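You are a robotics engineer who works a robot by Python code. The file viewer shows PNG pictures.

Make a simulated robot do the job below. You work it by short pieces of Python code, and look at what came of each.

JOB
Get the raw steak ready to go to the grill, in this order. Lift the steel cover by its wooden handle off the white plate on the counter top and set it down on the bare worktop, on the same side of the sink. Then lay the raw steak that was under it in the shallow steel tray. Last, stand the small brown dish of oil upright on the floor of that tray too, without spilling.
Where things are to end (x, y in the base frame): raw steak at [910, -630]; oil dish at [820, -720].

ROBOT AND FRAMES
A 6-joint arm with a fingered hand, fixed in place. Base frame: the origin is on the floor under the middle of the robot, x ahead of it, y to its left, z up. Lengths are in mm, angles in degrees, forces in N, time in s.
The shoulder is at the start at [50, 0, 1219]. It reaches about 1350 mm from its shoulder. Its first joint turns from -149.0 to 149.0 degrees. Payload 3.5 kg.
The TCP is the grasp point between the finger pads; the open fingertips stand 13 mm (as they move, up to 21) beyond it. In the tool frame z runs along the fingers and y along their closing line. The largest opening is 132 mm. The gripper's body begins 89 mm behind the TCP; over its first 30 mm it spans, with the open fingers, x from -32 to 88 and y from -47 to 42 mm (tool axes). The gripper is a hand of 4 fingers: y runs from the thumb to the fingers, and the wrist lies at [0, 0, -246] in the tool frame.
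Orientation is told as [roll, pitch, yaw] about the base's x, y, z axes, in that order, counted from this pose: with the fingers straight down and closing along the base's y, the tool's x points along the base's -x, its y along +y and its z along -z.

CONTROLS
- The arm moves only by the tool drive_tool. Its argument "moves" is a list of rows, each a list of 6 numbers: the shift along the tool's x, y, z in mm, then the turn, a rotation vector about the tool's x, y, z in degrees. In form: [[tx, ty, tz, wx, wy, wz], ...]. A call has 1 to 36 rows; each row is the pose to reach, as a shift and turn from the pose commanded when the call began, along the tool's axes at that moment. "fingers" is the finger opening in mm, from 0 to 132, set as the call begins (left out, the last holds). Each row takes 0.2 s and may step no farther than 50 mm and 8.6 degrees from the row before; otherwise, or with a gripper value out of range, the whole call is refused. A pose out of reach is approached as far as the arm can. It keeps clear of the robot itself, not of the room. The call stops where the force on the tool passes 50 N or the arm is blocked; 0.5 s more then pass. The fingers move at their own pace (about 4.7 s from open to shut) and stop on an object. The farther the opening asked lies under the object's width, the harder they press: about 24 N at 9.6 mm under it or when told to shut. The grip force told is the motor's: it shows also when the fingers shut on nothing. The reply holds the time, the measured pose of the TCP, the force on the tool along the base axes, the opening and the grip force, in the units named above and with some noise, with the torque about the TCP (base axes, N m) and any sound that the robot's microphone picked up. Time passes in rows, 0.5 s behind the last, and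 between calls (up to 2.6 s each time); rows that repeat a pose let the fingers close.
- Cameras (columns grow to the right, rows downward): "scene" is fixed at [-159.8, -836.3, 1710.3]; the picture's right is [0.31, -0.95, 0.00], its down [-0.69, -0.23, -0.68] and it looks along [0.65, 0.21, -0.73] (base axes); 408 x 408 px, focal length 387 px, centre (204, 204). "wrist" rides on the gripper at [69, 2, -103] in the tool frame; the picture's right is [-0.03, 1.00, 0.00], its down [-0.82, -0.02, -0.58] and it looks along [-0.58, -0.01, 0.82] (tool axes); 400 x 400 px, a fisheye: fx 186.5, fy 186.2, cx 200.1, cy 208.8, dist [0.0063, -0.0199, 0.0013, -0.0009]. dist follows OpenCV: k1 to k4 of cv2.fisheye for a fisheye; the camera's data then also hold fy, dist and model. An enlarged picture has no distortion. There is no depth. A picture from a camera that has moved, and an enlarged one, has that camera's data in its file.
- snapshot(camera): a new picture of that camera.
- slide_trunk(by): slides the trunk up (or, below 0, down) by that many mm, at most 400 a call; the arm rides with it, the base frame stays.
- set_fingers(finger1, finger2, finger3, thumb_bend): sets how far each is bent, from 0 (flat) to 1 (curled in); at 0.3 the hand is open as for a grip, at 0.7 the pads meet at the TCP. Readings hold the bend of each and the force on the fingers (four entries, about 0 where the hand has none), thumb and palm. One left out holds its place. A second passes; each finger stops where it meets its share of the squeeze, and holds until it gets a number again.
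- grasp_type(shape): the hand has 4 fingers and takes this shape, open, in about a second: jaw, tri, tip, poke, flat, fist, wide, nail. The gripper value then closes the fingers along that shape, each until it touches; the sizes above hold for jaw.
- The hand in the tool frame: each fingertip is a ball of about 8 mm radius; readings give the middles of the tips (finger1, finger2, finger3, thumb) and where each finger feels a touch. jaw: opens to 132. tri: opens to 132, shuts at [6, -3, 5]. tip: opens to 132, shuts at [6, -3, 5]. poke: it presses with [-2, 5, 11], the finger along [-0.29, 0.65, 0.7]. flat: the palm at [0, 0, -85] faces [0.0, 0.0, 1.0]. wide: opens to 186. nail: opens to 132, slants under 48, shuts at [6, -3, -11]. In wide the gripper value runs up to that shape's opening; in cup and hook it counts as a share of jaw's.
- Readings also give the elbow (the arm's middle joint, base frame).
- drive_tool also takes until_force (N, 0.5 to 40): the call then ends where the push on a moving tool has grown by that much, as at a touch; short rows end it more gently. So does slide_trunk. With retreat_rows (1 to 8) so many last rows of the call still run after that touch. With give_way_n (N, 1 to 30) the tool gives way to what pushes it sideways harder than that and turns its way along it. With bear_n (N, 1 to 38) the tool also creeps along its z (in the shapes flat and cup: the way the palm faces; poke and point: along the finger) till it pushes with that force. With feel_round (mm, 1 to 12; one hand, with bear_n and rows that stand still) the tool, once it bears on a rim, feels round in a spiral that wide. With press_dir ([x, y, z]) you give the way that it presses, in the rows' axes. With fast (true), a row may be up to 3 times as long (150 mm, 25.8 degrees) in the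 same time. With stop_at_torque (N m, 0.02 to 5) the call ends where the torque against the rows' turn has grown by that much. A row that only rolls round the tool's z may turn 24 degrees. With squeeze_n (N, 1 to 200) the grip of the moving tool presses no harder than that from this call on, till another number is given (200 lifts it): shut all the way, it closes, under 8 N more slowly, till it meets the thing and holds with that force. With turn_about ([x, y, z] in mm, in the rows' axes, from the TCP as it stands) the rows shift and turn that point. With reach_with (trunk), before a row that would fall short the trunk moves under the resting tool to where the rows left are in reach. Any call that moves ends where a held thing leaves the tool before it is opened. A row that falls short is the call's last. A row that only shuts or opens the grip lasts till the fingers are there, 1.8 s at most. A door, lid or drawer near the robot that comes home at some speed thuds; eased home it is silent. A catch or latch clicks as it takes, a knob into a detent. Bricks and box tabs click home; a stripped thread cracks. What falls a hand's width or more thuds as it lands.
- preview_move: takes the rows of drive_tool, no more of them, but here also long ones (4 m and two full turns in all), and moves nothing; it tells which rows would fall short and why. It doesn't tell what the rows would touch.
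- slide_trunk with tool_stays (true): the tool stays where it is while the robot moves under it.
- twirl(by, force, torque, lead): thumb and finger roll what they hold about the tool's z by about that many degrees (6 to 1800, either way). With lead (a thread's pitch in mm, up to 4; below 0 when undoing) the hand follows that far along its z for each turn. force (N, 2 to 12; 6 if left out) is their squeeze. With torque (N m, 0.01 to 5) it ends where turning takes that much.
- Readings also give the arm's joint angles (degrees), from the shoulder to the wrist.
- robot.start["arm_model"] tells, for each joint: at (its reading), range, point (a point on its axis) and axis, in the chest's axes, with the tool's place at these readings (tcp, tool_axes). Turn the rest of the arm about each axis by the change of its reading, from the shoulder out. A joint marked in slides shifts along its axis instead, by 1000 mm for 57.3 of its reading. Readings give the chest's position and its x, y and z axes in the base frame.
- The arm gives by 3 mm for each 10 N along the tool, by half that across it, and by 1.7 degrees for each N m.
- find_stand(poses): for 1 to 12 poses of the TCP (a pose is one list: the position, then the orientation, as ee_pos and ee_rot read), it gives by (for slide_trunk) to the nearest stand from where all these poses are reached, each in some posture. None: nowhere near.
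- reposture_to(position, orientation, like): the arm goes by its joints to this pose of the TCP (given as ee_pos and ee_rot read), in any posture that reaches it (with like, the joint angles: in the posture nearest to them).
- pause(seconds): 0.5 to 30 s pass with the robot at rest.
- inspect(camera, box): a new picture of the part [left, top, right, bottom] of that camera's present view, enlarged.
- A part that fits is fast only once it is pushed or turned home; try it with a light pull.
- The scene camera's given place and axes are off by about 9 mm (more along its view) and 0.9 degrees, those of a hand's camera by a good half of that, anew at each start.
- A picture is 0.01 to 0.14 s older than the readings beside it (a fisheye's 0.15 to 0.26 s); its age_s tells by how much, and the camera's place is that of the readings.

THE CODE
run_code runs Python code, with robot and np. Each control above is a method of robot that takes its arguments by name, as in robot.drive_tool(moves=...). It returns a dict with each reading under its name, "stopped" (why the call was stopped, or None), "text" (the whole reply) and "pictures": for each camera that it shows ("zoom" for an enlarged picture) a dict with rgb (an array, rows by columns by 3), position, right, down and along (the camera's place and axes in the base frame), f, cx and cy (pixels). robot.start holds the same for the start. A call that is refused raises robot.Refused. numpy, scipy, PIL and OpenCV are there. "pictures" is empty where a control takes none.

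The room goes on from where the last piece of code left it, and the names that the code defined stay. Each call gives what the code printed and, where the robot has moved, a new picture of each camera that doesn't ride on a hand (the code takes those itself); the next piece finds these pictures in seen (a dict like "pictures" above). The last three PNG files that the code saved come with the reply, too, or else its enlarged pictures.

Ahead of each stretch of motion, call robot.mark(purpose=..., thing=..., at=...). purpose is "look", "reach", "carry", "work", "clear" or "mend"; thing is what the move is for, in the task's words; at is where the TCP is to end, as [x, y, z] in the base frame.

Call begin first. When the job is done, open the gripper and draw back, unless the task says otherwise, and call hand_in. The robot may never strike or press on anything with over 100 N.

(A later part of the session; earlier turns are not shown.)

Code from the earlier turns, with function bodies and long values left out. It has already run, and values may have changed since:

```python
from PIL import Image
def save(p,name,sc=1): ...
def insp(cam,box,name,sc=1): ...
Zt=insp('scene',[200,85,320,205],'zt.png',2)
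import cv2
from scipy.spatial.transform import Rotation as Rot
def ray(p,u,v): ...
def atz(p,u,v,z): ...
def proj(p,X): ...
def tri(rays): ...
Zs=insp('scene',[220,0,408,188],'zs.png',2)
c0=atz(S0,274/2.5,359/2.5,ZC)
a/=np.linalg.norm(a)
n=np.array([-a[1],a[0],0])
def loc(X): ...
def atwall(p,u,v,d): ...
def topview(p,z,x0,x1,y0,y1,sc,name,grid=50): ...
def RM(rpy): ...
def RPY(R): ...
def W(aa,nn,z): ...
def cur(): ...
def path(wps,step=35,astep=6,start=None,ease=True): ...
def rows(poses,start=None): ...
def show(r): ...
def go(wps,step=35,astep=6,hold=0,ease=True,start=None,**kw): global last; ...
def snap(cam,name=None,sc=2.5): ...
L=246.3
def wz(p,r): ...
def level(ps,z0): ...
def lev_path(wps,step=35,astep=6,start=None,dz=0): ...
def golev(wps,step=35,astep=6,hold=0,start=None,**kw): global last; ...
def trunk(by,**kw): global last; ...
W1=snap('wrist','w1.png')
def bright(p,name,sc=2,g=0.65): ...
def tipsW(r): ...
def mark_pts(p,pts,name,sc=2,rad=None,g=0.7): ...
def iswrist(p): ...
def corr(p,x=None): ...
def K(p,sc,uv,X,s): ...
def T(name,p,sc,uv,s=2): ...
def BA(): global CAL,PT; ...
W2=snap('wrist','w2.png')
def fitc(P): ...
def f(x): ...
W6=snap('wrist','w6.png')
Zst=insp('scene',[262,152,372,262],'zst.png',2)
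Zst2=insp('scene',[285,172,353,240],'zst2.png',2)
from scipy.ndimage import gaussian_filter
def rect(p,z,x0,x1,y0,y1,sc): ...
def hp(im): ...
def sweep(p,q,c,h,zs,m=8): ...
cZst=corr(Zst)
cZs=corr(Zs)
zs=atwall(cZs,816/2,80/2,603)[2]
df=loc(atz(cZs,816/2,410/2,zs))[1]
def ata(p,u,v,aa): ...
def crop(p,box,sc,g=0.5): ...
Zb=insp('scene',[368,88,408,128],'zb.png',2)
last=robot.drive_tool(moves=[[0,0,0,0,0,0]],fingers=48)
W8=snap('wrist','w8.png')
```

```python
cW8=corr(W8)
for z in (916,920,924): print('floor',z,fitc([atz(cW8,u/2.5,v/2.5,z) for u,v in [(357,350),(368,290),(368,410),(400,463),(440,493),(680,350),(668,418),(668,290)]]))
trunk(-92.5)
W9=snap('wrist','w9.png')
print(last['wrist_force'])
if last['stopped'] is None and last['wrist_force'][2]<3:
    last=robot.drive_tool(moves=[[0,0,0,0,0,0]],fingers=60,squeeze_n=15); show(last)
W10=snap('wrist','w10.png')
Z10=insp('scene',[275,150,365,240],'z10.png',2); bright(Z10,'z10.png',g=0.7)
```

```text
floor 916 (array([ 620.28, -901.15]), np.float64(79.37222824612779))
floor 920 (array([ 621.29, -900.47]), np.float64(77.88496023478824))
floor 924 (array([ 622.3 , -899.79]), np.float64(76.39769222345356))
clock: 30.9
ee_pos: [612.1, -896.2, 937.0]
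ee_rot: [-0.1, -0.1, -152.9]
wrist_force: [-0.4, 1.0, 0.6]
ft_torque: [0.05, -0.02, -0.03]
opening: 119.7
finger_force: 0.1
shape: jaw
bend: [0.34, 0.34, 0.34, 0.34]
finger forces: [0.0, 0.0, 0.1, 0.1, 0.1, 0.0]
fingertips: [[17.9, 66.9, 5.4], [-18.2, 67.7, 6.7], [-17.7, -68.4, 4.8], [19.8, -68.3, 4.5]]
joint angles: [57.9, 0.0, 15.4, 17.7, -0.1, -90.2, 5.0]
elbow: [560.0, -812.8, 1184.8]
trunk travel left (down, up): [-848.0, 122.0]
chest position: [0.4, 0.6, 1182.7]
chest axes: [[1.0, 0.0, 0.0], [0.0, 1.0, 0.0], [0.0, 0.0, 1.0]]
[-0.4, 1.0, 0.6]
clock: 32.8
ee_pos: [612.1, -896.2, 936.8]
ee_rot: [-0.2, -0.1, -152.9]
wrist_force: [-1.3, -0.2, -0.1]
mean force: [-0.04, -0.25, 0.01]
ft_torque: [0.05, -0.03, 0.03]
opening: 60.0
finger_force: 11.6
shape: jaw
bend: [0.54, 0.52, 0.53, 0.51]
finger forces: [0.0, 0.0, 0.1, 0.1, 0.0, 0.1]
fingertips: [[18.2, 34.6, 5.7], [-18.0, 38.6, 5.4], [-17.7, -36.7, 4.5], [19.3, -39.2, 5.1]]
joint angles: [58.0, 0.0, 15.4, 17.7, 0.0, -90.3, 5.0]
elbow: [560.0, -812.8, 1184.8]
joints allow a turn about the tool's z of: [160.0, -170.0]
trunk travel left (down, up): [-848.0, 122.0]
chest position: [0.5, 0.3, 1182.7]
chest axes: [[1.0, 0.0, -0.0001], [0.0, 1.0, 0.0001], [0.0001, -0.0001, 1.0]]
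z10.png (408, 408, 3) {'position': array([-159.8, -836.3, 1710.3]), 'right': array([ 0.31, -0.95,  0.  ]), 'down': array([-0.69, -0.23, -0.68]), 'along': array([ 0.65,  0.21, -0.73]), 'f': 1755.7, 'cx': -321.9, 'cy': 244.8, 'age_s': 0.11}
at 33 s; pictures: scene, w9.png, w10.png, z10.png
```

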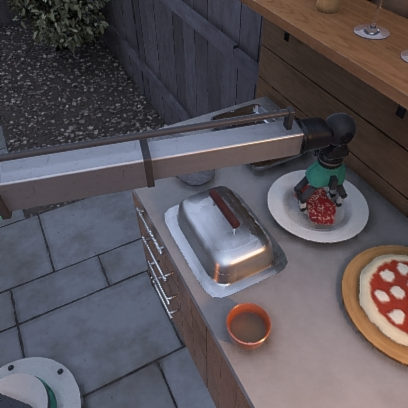

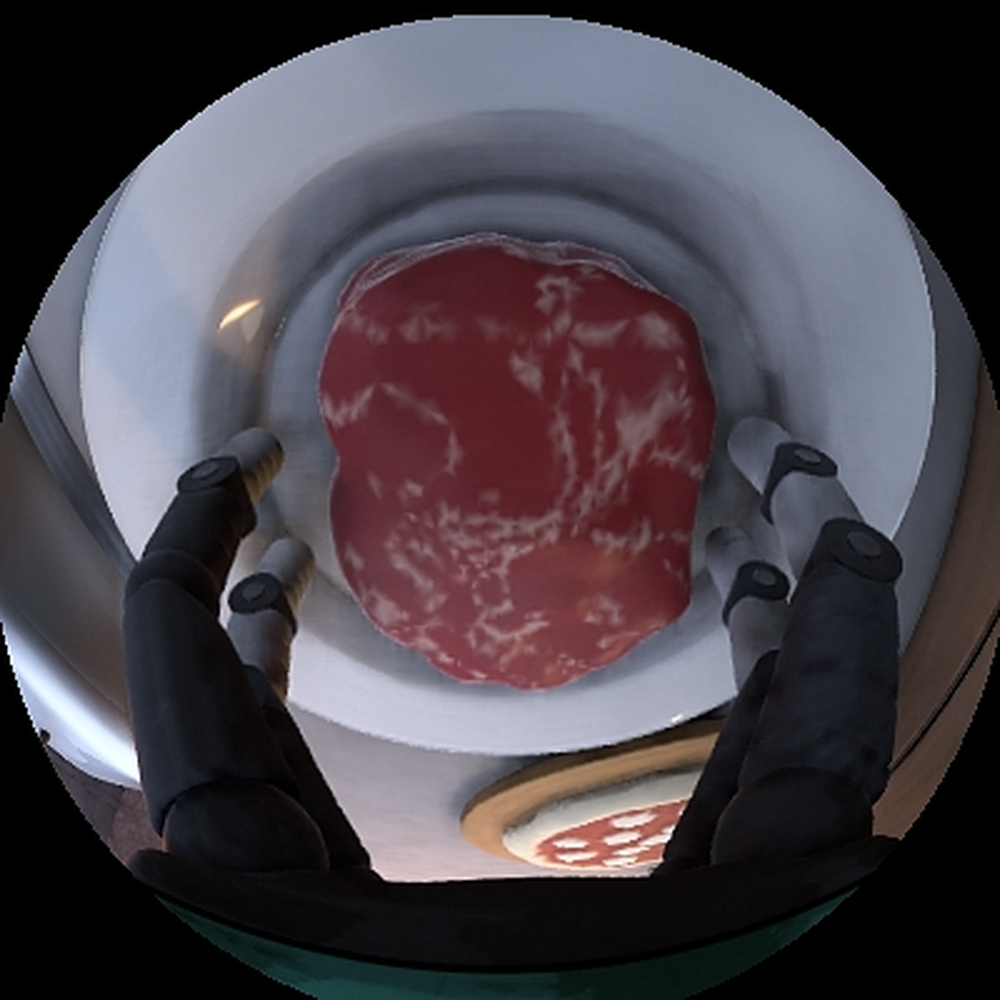

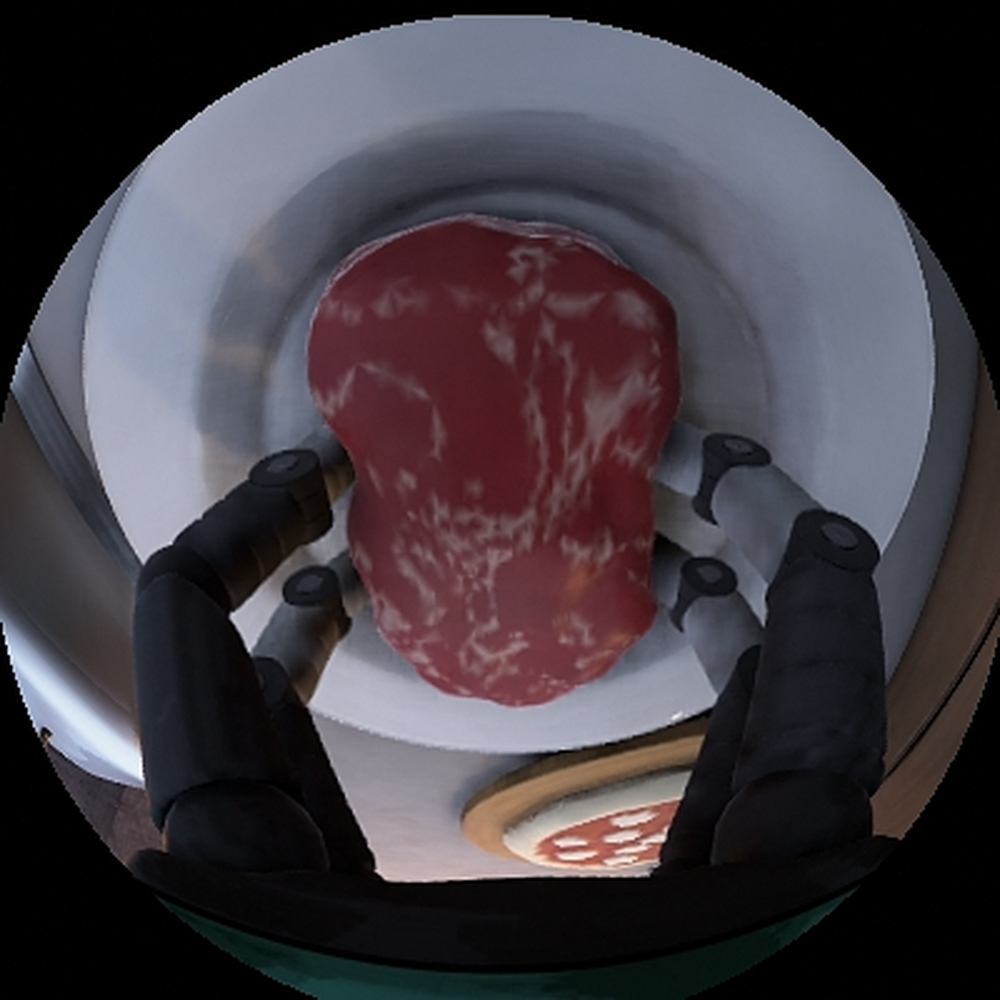

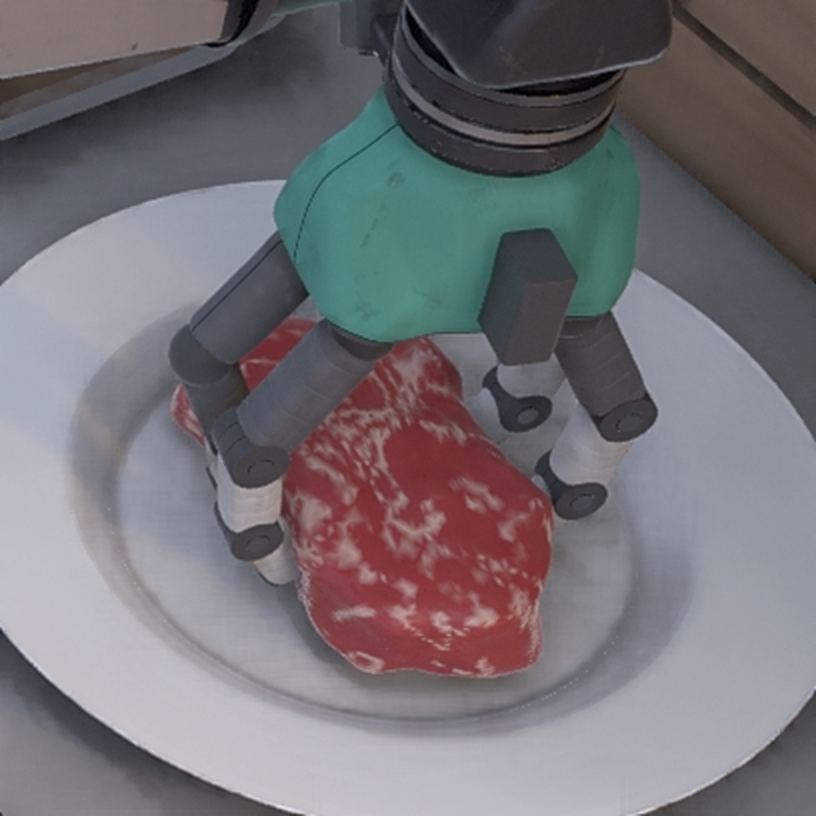

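```python
robot.mark(purpose='carry',thing='raw steak',at=[906,-633,934])
trunk(55)
W11=snap('wrist','w11.png')
Z11=insp('scene',[275,140,375,240],'z11.png',2); bright(Z11,'z11.png',g=0.7)
def topl(p,z,a0,a1,n0,n1,sc,name,grid=20,g=0.6):
    As=np.arange(a0,a1,1/sc); Ns=np.arange(n1,n0,-1/sc)
    Nn,Aa=np.meshgrid(Ns,As,indexing='ij')
    X=c0+Aa[...,None]*a+Nn[...,None]*n; X[...,2]=z
    uv=proj(p,X).astype(np.float32)
    im=cv2.remap(np.ascontiguousarray(p['rgb']).astype(np.uint8),uv[...,0]-0.5,uv[...,1]-0.5,cv2.INTER_CUBIC)
    im=np.clip((im/255.)**g*255,0,255).astype(np.uint8); ov=im.copy()
    for v in range(int(np.ceil(n0/grid)*grid),int(n1)+1,grid):
        r=int((n1-v)*sc);cv2.line(ov,(0,r),(im.shape[1],r),(0,255,0),1)
        for I in (im,ov): cv2.putText(I,str(v),(2,r-2),0,0.4,(255,255,0),1)
    for v in range(int(np.ceil(a0/grid)*grid),int(a1)+1,grid):
        c=int((v-a0)*sc);cv2.line(ov,(c,0),(c,im.shape[0]),(0,255,0),1)
        for I in (im,ov): cv2.putText(I,str(v),(c+2,12),0,0.4,(255,255,0),1)
    Image.fromarray(cv2.addWeighted(im,0.8,ov,0.2,0)).save(name)
topl(corr(Zt),916,0,400,280,600,2.5,'tt.png')
```

```text
clock: 34.3
ee_pos: [611.2, -896.7, 992.1]
ee_rot: [-0.1, -0.1, -152.9]
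wrist_force: [-0.5, 0.3, -3.2]
ft_torque: [0.0, 0.0, -0.02]
opening: 60.0
finger_force: 1.5
shape: jaw
bend: [0.52, 0.51, 0.52, 0.52]
finger forces: [0.1, 0.1, 0.0, 0.1, 0.1, 0.1]
fingertips: [[17.9, 37.0, 6.6], [-17.3, 39.5, 4.7], [-17.7, -37.8, 5.8], [19.3, -39.2, 5.1]]
joint angles: [57.9, 0.0, 15.4, 17.7, -0.1, -90.2, 5.1]
elbow: [560.1, -812.6, 1237.4]
trunk travel left (down, up): [-903.0, 67.0]
chest position: [0.5, 0.2, 1238.5]
chest axes: [[1.0, 0.0, -0.0001], [0.0, 1.0, 0.0002], [0.0001, -0.0002, 1.0]]
z11.png (408, 408, 3) {'position': array([-159.8, -836.3, 1710.3]), 'right': array([ 0.31, -0.95,  0.  ]), 'down': array([-0.69, -0.23, -0.68]), 'along': array([ 0.65,  0.21, -0.73]), 'f': 1580.1, 'cx': -289.7, 'cy': 261.1, 'age_s': 0.14}
at 34 s; pictures: scene, w11.png, z11.png, tt.png
```

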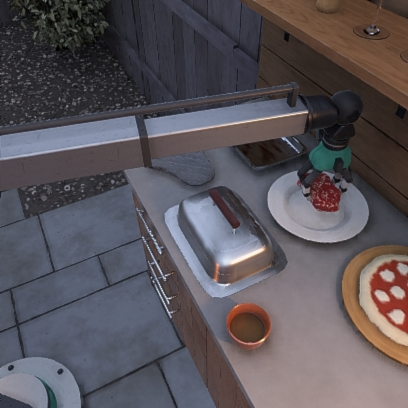

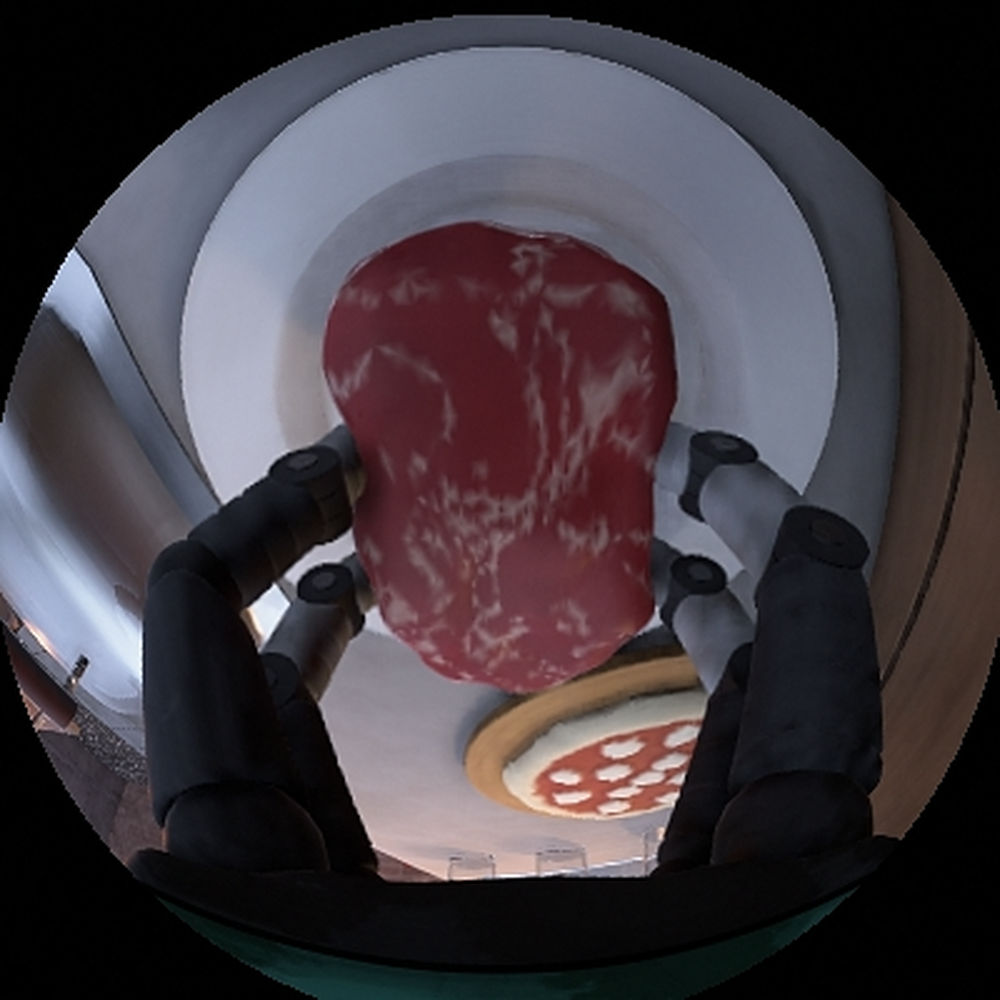

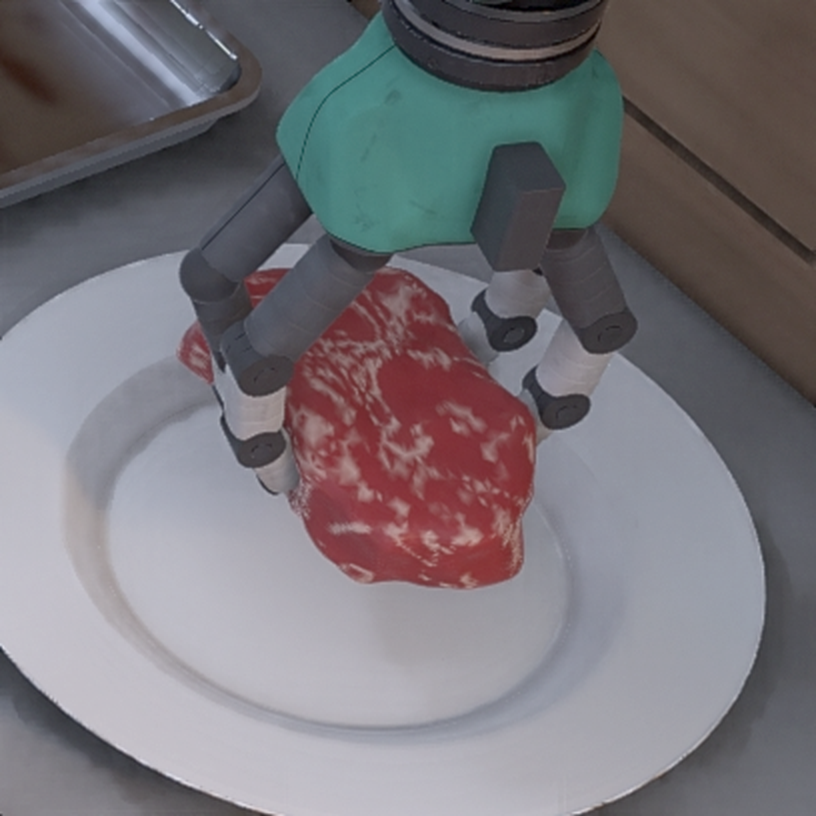

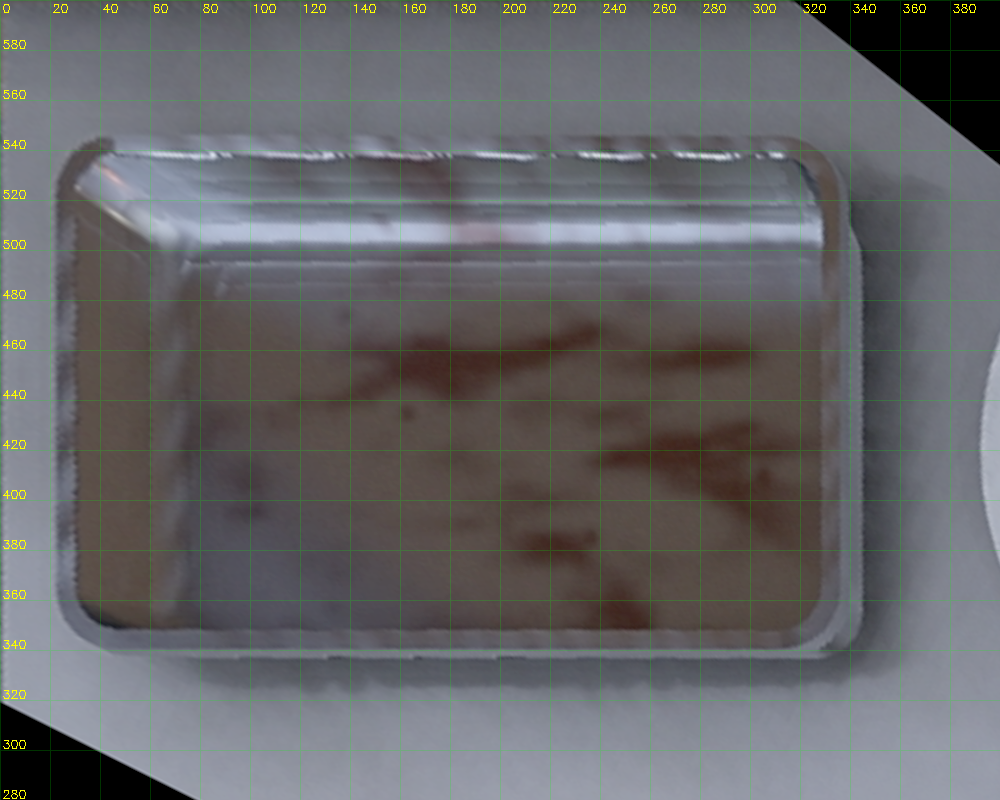

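```python
print(W(153,424,0))
golev([(W(153,424,0)[:2],[0,0,-135])],step=30,astep=5,fingers=56)
W12=snap('wrist','w12.png'); bright(W12,'w12.png',2.5,0.7)
Z12=insp('scene',[200,65,320,185],'z12.png',2); bright(Z12,'z12.png',g=0.7)
topl(corr(W12),1001,40,260,320,520,4,'tt.png')
```

```text
[ 906.03 -632.95    0.  ]
16 would fall short: row 14, 15, 16 (row 14: the arm is stretched; short by 18.0 mm and 1.0 degrees; no clear posture reaches the last pose from here; with reach_with the robot looks for a place from which the rows are in reach)
Traceback (most recent call last):
  File "code24", line 3, in <module>
    golev([(W(153,424,0)[:2],[0,0,-135])],step=30,astep=5,fingers=56)
    ~~~~~^^^^^^^^^^^^^^^^^^^^^^^^^^^^^^^^^^^^^^^^^^^^^^^^^^^^^^^^^^^^
  File "code7", line 19, in golev
    if not t.startswith('every'): raise Exception('short')
                                  ^^^^^^^^^^^^^^^^^^^^^^^^
Exception: short
at 34 s; pictures: scene
```

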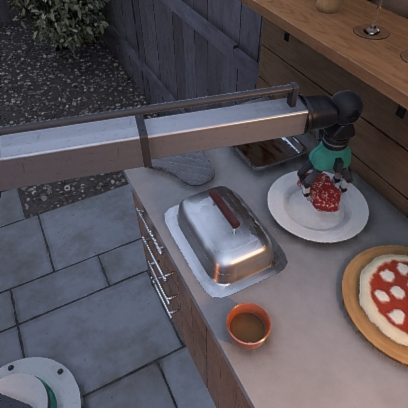

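```python
def lean(yaw,az,deg):
    ax=np.array([np.sin(np.radians(az)),-np.cos(np.radians(az)),0])
    r=RPY(Rot.from_rotvec(ax*deg,degrees=True).as_matrix()@RM([0,0,yaw])); return r
for aa,nn in((153,424),(153,418),(156,412)):
  for d in (0,1,2,3,4,5):
    r=lean(-135,-36.5,d); P=W(aa,nn,0); w=P-L*RM(r)[:,2]
    ps=lev_path([(P[:2],r)],30,5)
    print(aa,nn,d,r,round(np.hypot(w[0]-50,w[1])),robot.preview_move(moves=rows(ps))['text'].split('\n')[0][:130])
```

```text
153 424 0 [   0.    0. -135.] 1065 would fall short: row 14, 15, 16 (row 14: the arm is stretched; short by 18.0 mm and 1.0 degrees; no clear posture reaches the las
153 424 1 [   0.99    0.15 -135.  ] 1060 would fall short: row 14, 15, 16 (row 14: the arm is stretched; short by 18.0 mm and 1.0 degrees; no clear posture reaches the las
153 424 2 [   1.98    0.3  -134.99] 1056 would fall short: row 14, 15, 16 (row 14: the arm is stretched; short by 18.0 mm and 1.0 degrees; no clear posture reaches the las
153 424 3 [   2.97    0.44 -134.99] 1052 would fall short: row 14, 15, 16 (row 14: the arm is stretched; short by 10.0 mm and 0.0 degrees; no clear posture reaches the las
153 424 4 [   3.96    0.59 -134.98] 1047 would fall short: row 14, 15, 16 (row 14: the arm can't take that pose from this posture; short by 18.0 mm and 1.0 degrees; no cle
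153 424 5 [   4.95    0.74 -134.97] 1043 would fall short: row 14, 15, 16 (row 14: the arm can't take that pose from this posture; short by 18.0 mm and 1.0 degrees; no cle
153 418 0 [   0.    0. -135.] 1059 would fall short: row 14, 15, 16 (row 14: the arm is stretched; short by 10.0 mm and 0.0 degrees; no clear posture reaches the las
153 418 1 [   0.99    0.15 -135.  ] 1054 would fall short: row 14, 15, 16 (row 14: the arm is stretched; short by 18.0 mm and 1.0 degrees; no clear posture reaches the las
153 418 2 [   1.98    0.3  -134.99] 1050 would fall short: row 14, 15, 16 (row 14: the arm can't take that pose from this posture; short by 18.0 mm and 1.0 degrees; no cle
153 418 3 [   2.97    0.44 -134.99] 1046 would fall short: row 14, 15, 16 (row 14: the arm can't take that pose from this posture; short by 18.0 mm and 1.0 degrees; no cle
153 418 4 [   3.96    0.59 -134.98] 1042 would fall short: row 14, 15, 16 (row 14: the arm can't take that pose from this posture; short by 18.0 mm and 1.0 degrees; no cle
153 418 5 [   4.95    0.74 -134.97] 1037 would fall short: row 14, 15, 16 (row 14: the arm can't take that pose from this posture; short by 10.0 mm and 0.0 degrees; no cle
156 412 0 [   0.    0. -135.] 1052 would fall short: row 14, 15, 16 (row 14: the arm is stretched; short by 9.0 mm and 0.0 degrees; no clear posture reaches the last
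156 412 1 [   0.99    0.15 -135.  ] 1048 would fall short: row 14, 15, 16 (row 14: the arm can't take that pose from this posture; short by 18.0 mm and 1.0 degrees; no cle
156 412 2 [   1.98    0.3  -134.99] 1044 would fall short: row 14, 15, 16 (row 14: the arm can't take that pose from this posture; short by 18.0 mm and 1.0 degrees; no cle
156 412 3 [   2.97    0.44 -134.99] 1039 would fall short: row 14, 15, 16 (row 14: the arm can't take that pose from this posture; short by 9.0 mm and 0.0 degrees; no clea
156 412 4 [   3.96    0.59 -134.98] 1035 would fall short: row 14, 15, 16 (row 14: the arm can't take that pose from this posture; short by 9.0 mm and 0.0 degrees; no clea
156 412 5 [   4.95    0.74 -134.97] 1031 would fall short: row 14, 15, 16 (row 14: the arm can't take that pose from this posture; short by 9.0 mm and 0.0 degrees; no clea
at 34 s; pictures: scene
```

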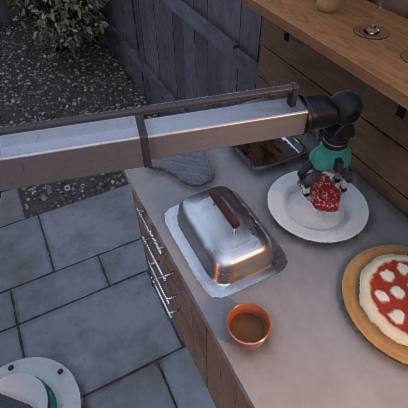

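```python
def slope(ps,dz):
    p0=cur()[0]; d=ps[-1][0][:2]-p0[:2]
    return [(p+[0,0,dz*((p[:2]-p0[:2])@d)/(d@d)],r) for p,r in ps]
ps=lev_path([(W(153,424,0)[:2],[0,0,-135])],30,5)
for dz in (-3,-2,-1.5,-1,-0.5,0,0.5,1,1.5,2,3):
    print(dz,robot.preview_move(moves=rows(slope(ps,dz)))['text'][:230].replace('\n',' | '))
```

```text
-3 every row is in reach | fingertips at the last pose, as now bent (base frame): [[946.0, -647.0, 984.0], [923.0, -675.0, 985.0], [868.0, -620.0, 984.0], [894.0, -593.0, 985.0]]
-2 every row is in reach | fingertips at the last pose, as now bent (base frame): [[946.0, -647.0, 985.0], [923.0, -675.0, 986.0], [868.0, -620.0, 985.0], [894.0, -593.0, 986.0]]
-1.5 every row is in reach | fingertips at the last pose, as now bent (base frame): [[946.0, -647.0, 985.0], [923.0, -675.0, 986.0], [868.0, -620.0, 985.0], [894.0, -593.0, 986.0]]
-1 every row is in reach | fingertips at the last pose, as now bent (base frame): [[946.0, -647.0, 986.0], [923.0, -675.0, 987.0], [868.0, -620.0, 986.0], [894.0, -593.0, 987.0]]
-0.5 would fall short: row 16 (row 16: the arm is stretched; short by 11.0 mm and 0.0 degrees; another posture of the arm reaches the last pose; with reach_with the robot looks for a place from which the rows are in reach) | fingertips a
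0 would fall short: row 14, 15, 16 (row 14: the arm is stretched; short by 18.0 mm and 1.0 degrees; no clear posture reaches the last pose from here; with reach_with the robot looks for a place from which the rows are in reach) | fing
0.5 would fall short: row 14, 15, 16 (row 14: the arm is stretched; short by 28.0 mm and 1.0 degrees; no clear posture reaches the last pose from here; with reach_with the robot looks for a place from which the rows are in reach) | fing
1 would fall short: row 13, 14, 15, 16 (row 13: the arm is stretched; short by 19.0 mm and 1.0 degrees; no clear posture reaches the last pose from here; with reach_with the robot looks for a place from which the rows are in reach) | 
1.5 would fall short: row 12, 13, 14, 15, 16 (row 12: the arm is stretched; short by 10.0 mm and 0.0 degrees; no clear posture reaches the last pose from here; with reach_with the robot looks for a place from which the rows are in rea
2 would fall short: row 12, 13, 14, 15, 16 (row 12: the arm is stretched; short by 28.0 mm and 1.0 degrees; no clear posture reaches the last pose from here; with reach_with the robot looks for a place from which the rows are in rea
3 would fall short: row 10, 11, 12, 13, 14, 15, 16 (row 10: the arm is stretched; short by 10.0 mm and 0.0 degrees; no clear posture reaches the last pose from here; with reach_with the robot looks for a place from which the rows ar
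at 34 s; pictures: scene
```

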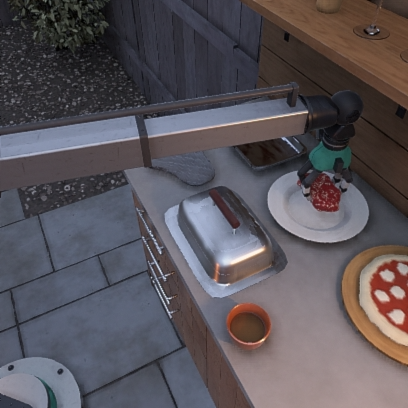

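```python
def golev(wps,step=35,astep=6,hold=0,**kw):
    global last
    ps=lev_path(wps,step,astep); ps+=[ps[-1]]*hold
    ok=[dz for dz in np.arange(-5,5.1,0.5) if robot.preview_move(moves=rows(slope(ps,dz)))['text'].startswith('every')]
    print(len(ps),ok)
    if not ok: raise Exception('short')
    last=robot.drive_tool(moves=rows(slope(ps,float(np.median(ok)))),**kw); show(last); return last
golev([(W(153,424,0)[:2],[0,0,-135])],step=30,astep=5,fingers=56)
W12=snap('wrist','w12.png'); bright(W12,'w12.png',2.5,0.7)
Z12=insp('scene',[200,65,320,185],'z12.png',2); bright(Z12,'z12.png',g=0.7)
topl(corr(W12),1001,40,260,320,520,4,'tt.png')
```

```text
16 [np.float64(-4.5), np.float64(-4.0), np.float64(-3.5), np.float64(-3.0), np.float64(-2.5), np.float64(-2.0), np.float64(-1.5), np.float64(-1.0)]
clock: 38.0
ee_pos: [908.2, -634.8, 992.4]
ee_rot: [0.2, 0.3, -135.3]
wrist_force: [-0.7, 0.5, -2.0]
ft_torque: [-0.01, -0.01, 0.0]
opening: 52.3
finger_force: 5.0
shape: jaw
bend: [0.55, 0.53, 0.54, 0.54]
finger forces: [0.0, 0.0, 0.0, 0.0, 0.0, 0.1]
fingertips: [[17.5, 33.1, 5.7], [-18.8, 35.4, 5.1], [-18.0, -33.9, 5.3], [18.1, -35.2, 5.2]]
joint angles: [36.5, 0.0, 15.7, 17.8, 0.3, -89.7, 8.8]
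elbow: [823.1, -573.1, 1237.1]
joints allow a turn about the tool's z of: [160.0, -180.0]
trunk travel left (down, up): [-903.0, 67.0]
chest position: [0.6, 0.3, 1238.7]
chest axes: [[1.0, 0.0, -0.0003], [0.0, 1.0, 0.0002], [0.0003, -0.0002, 1.0]]
z12.png (408, 408, 3) {'position': array([-159.8, -836.3, 1710.3]), 'right': array([ 0.31, -0.95,  0.  ]), 'down': array([-0.69, -0.23, -0.68]), 'along': array([ 0.65,  0.21, -0.73]), 'f': 1316.8, 'cx': 13.6, 'cy': 472.6, 'age_s': 0.119}
at 38 s; pictures: scene, w12.png, z12.png, tt.png
```

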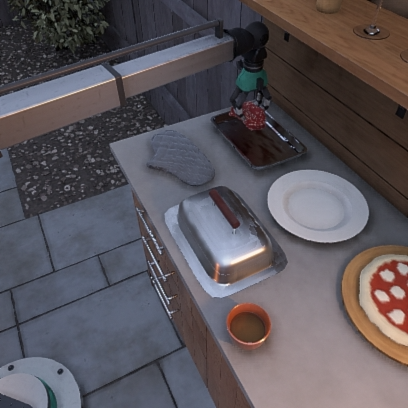

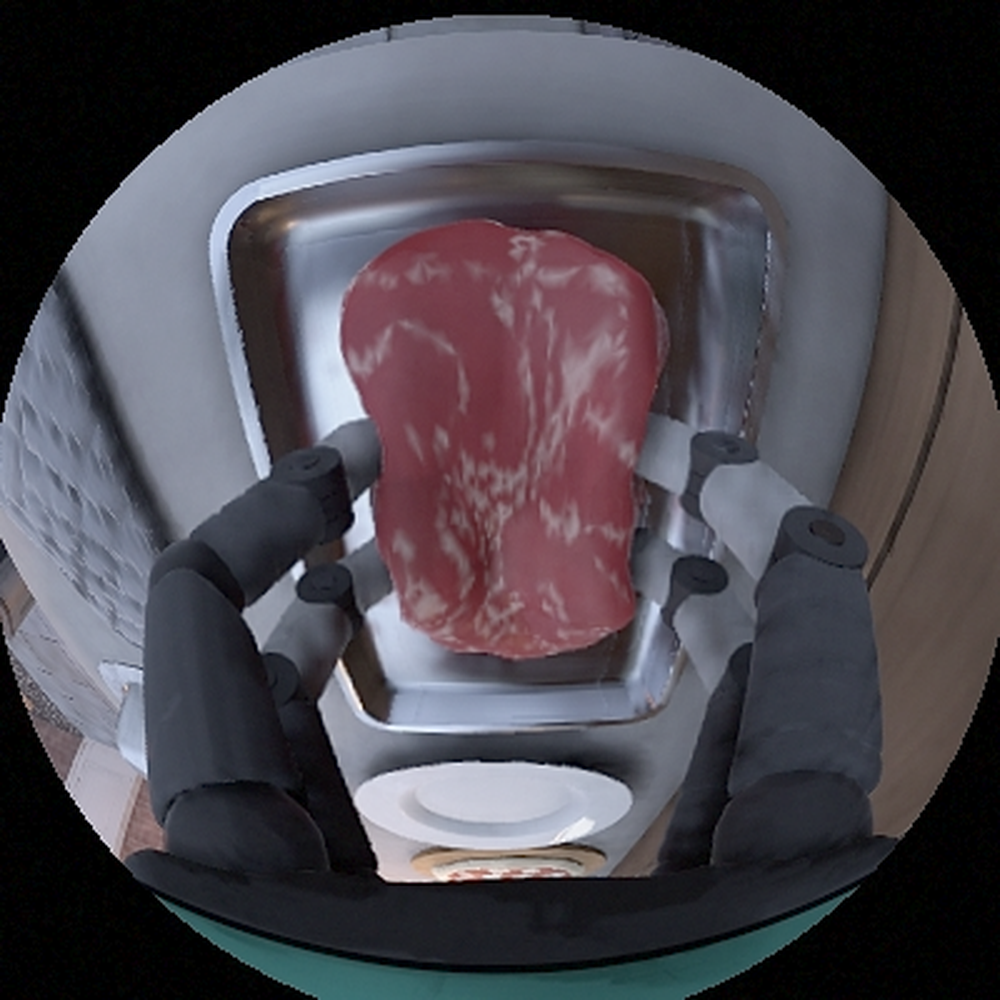

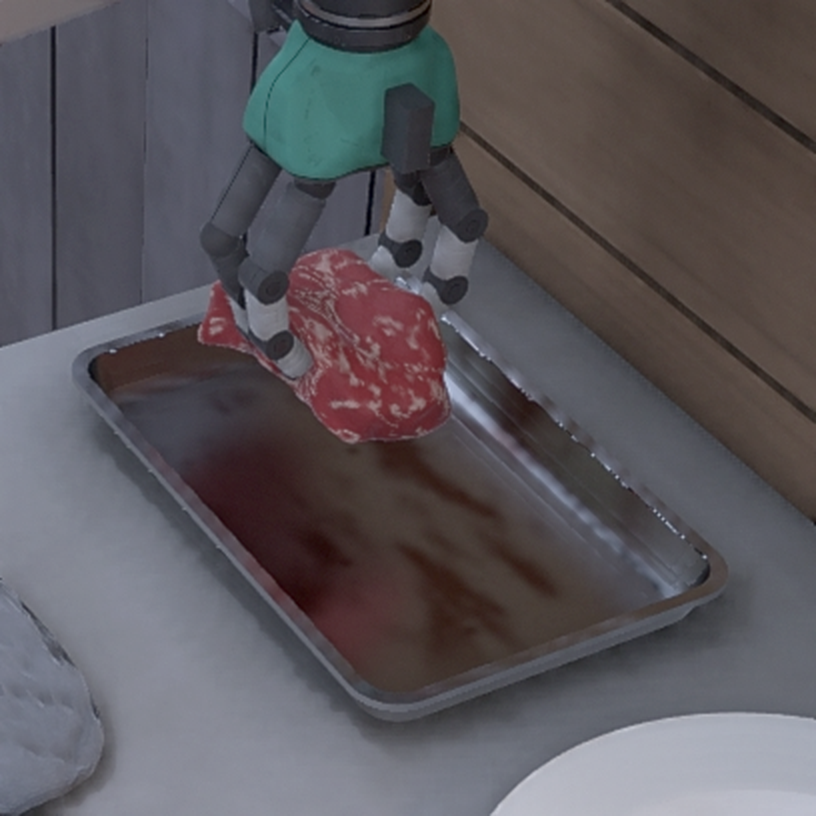

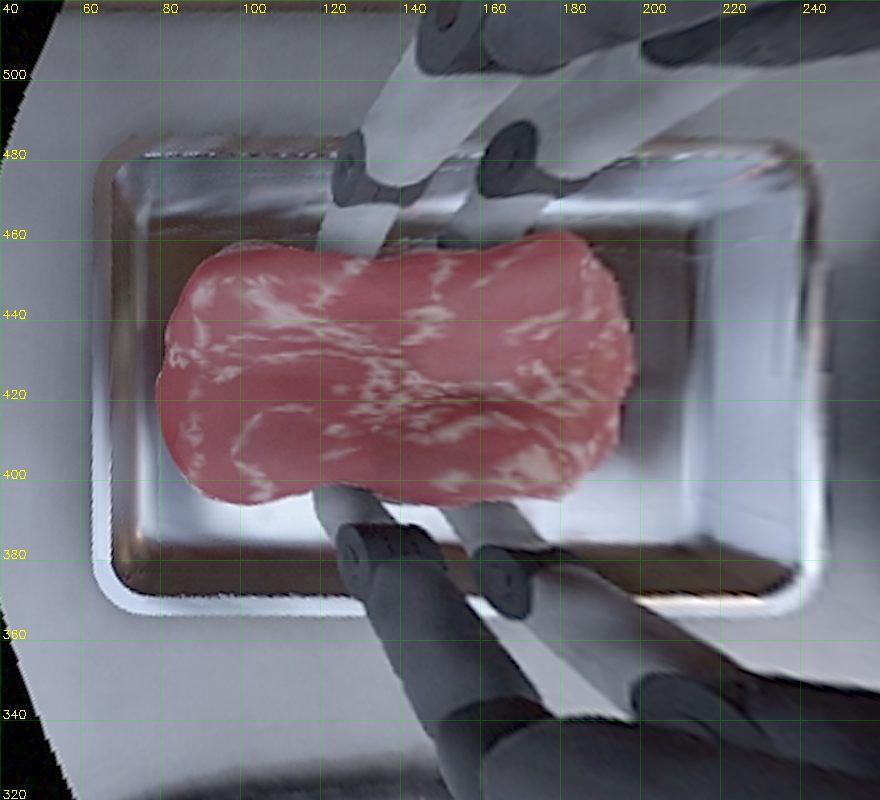

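```python
trunk(-52)
W13=snap('wrist','w13.png'); bright(W13,'w13.png',2.5,0.7)
Z13=insp('scene',[200,65,320,185],'z13.png',2); bright(Z13,'z13.png',g=0.7)
```

```text
clock: 39.2
ee_pos: [908.5, -633.3, 940.0]
ee_rot: [0.3, 0.4, -135.3]
wrist_force: [-0.4, -0.1, 1.0]
ft_torque: [0.04, -0.02, 0.01]
opening: 56.8
finger_force: 2.7
shape: jaw
bend: [0.53, 0.52, 0.53, 0.52]
finger forces: [0.0, 0.1, 0.0, 0.0, 0.0, 0.0]
fingertips: [[17.5, 34.9, 6.2], [-18.4, 38.8, 5.7], [-18.2, -35.6, 6.3], [18.3, -37.3, 5.4]]
joint angles: [36.5, 0.0, 15.7, 17.8, 0.4, -89.8, 8.8]
elbow: [825.7, -574.1, 1187.0]
trunk travel left (down, up): [-851.0, 119.0]
chest position: [-0.3, -0.4, 1185.2]
chest axes: [[1.0, 0.0, 0.0001], [0.0, 1.0, 0.0], [-0.0001, 0.0, 1.0]]
z13.png (408, 408, 3) {'position': array([-159.8, -836.3, 1710.3]), 'right': array([ 0.31, -0.95,  0.  ]), 'down': array([-0.69, -0.23, -0.68]), 'along': array([ 0.65,  0.21, -0.73]), 'f': 1316.8, 'cx': 13.6, 'cy': 472.6, 'age_s': 0.12}
at 39 s; pictures: scene, w13.png, z13.png
```

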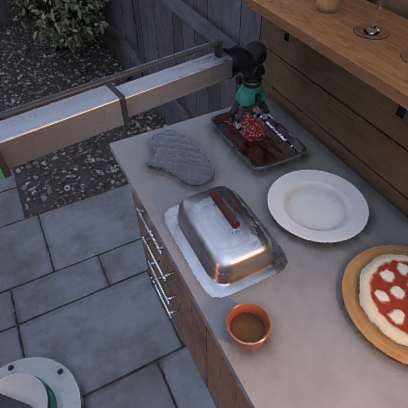

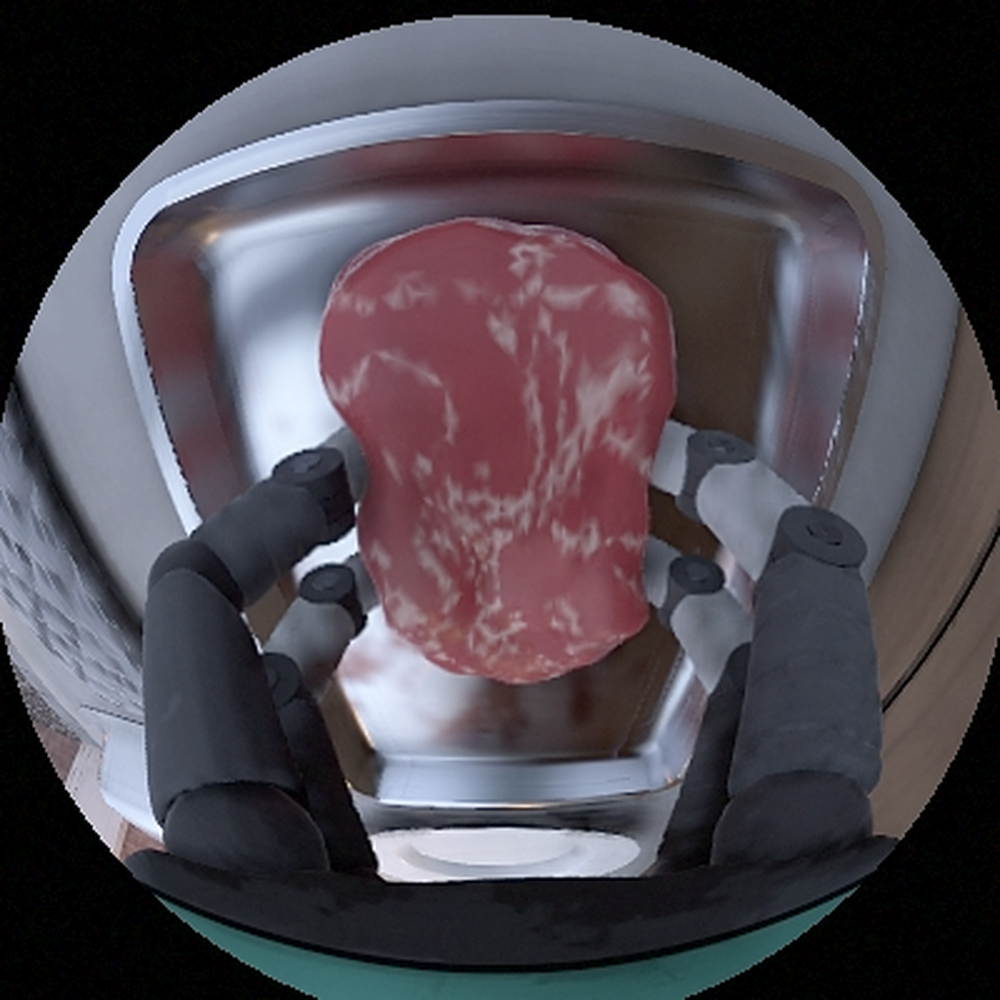

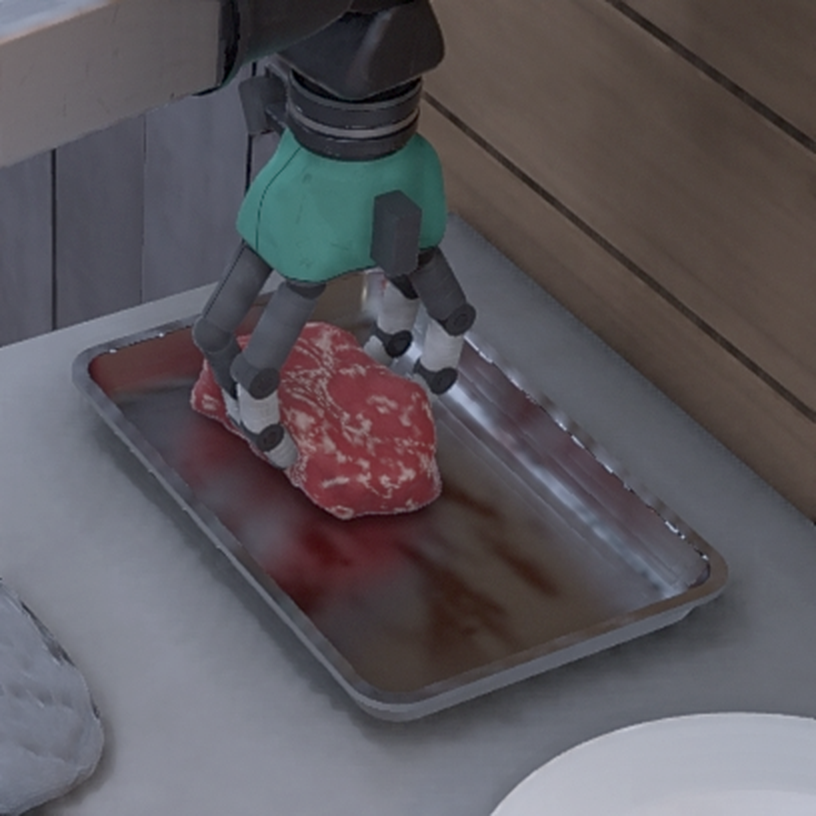

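```python
robot.mark(purpose='clear',thing='raw steak',at=[908,-633,1012])
last=robot.drive_tool(moves=[[0,0,0,0,0,0]],fingers=112); show(last)
trunk(72)
W14=snap('wrist','w14.png'); bright(W14,'w14.png',2.5,0.7)
topl(corr(W14),944,30,390,300,550,2.7,'tt.png')
assert abs(last['wrist_force'][2])<1.8
robot.mark(purpose='reach',thing='oil dish',at=[211,-801,945])
golev([(W(540,310,0)[:2],[0,0,-135]),(W(705,175,0)[:2],[0,0,-135]),([211,-801],[0,0,-135])],step=42,astep=5)
W15=snap('wrist','w15.png'); bright(W15,'w15.png',2.5,0.8); P15=dict(last)
```

```text
clock: 40.4
ee_pos: [908.3, -634.3, 938.0]
ee_rot: [0.3, 0.4, -135.3]
wrist_force: [1.2, 0.6, -0.1]
mean force: [-0.1, 0.15, -0.13]
ft_torque: [0.02, 0.01, -0.01]
opening: 112.4
finger_force: 0.0
shape: jaw
bend: [0.36, 0.36, 0.36, 0.36]
finger forces: [0.1, 0.0, 0.0, 0.0, 0.0, 0.1]
fingertips: [[18.7, 63.9, 5.4], [-17.8, 64.1, 4.6], [-17.9, -63.4, 5.7], [17.7, -63.9, 4.8]]
joint angles: [36.5, 0.0, 15.7, 17.8, 0.3, -89.7, 8.8]
elbow: [826.2, -577.5, 1186.2]
joints allow a turn about the tool's z of: [160.0, -180.0]
trunk travel left (down, up): [-851.0, 119.0]
chest position: [0.1, -0.1, 1184.8]
chest axes: [[1.0, 0.0, 0.0], [0.0, 1.0, 0.0], [0.0, 0.0, 1.0]]
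clock: 41.7
ee_pos: [908.3, -633.9, 1009.9]
ee_rot: [0.3, 0.2, -135.2]
wrist_force: [0.1, -0.6, -0.3]
ft_torque: [0.0, 0.03, 0.0]
opening: 112.7
finger_force: 0.2
shape: jaw
bend: [0.36, 0.36, 0.36, 0.36]
finger forces: [0.0, 0.0, 0.0, 0.0, 0.0, 0.1]
fingertips: [[18.7, 63.9, 5.4], [-17.8, 64.1, 4.6], [-17.9, -63.4, 5.7], [17.7, -63.9, 4.8]]
joint angles: [36.5, 0.0, 15.7, 17.8, 0.3, -89.7, 8.8]
elbow: [825.2, -573.9, 1258.3]
trunk travel left (down, up): [-923.0, 47.0]
chest position: [-0.6, 0.8, 1258.2]
chest axes: [[1.0, 0.0, -0.0002], [0.0, 1.0, 0.0001], [0.0002, -0.0001, 1.0]]
20 [np.float64(-4.0), np.float64(-3.5), np.float64(-3.0), np.float64(-2.5), np.float64(-2.0), np.float64(-1.5)]
clock: 45.1
ee_pos: [389.9, -844.9, 1011.9]
ee_rot: [0.1, 0.0, -135.3]
wrist_force: [0.3, -0.6, 0.5]
ft_torque: [0.01, -0.01, -0.02]
opening: 112.7
finger_force: 0.0
shape: jaw
bend: [0.36, 0.36, 0.36, 0.36]
finger forces: [0.0, 0.1, 0.1, 0.0, 0.0, 0.0]
fingertips: [[18.7, 63.9, 5.4], [-17.8, 64.1, 4.6], [-17.9, -63.4, 5.7], [17.7, -63.9, 4.8]]
joint angles: [68.1, 0.0, 11.4, 13.2, 0.1, -89.9, -22.8]
elbow: [351.1, -751.3, 1255.8]
out of reach, approached as far as the arm can: row 15 (row 15: the arm can't take that pose from this posture; short by 20.0 mm and 0.0 degrees)
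joints allow a turn about the tool's z of: [190.0, -150.0]
trunk travel left (down, up): [-923.0, 47.0]
chest position: [-0.6, 0.8, 1258.1]
chest axes: [[1.0, -0.0001, -0.0002], [0.0001, 1.0, 0.0001], [0.0002, -0.0001, 1.0]]
at 45 s; pictures: scene, w14.png, tt.png, w15.png
```

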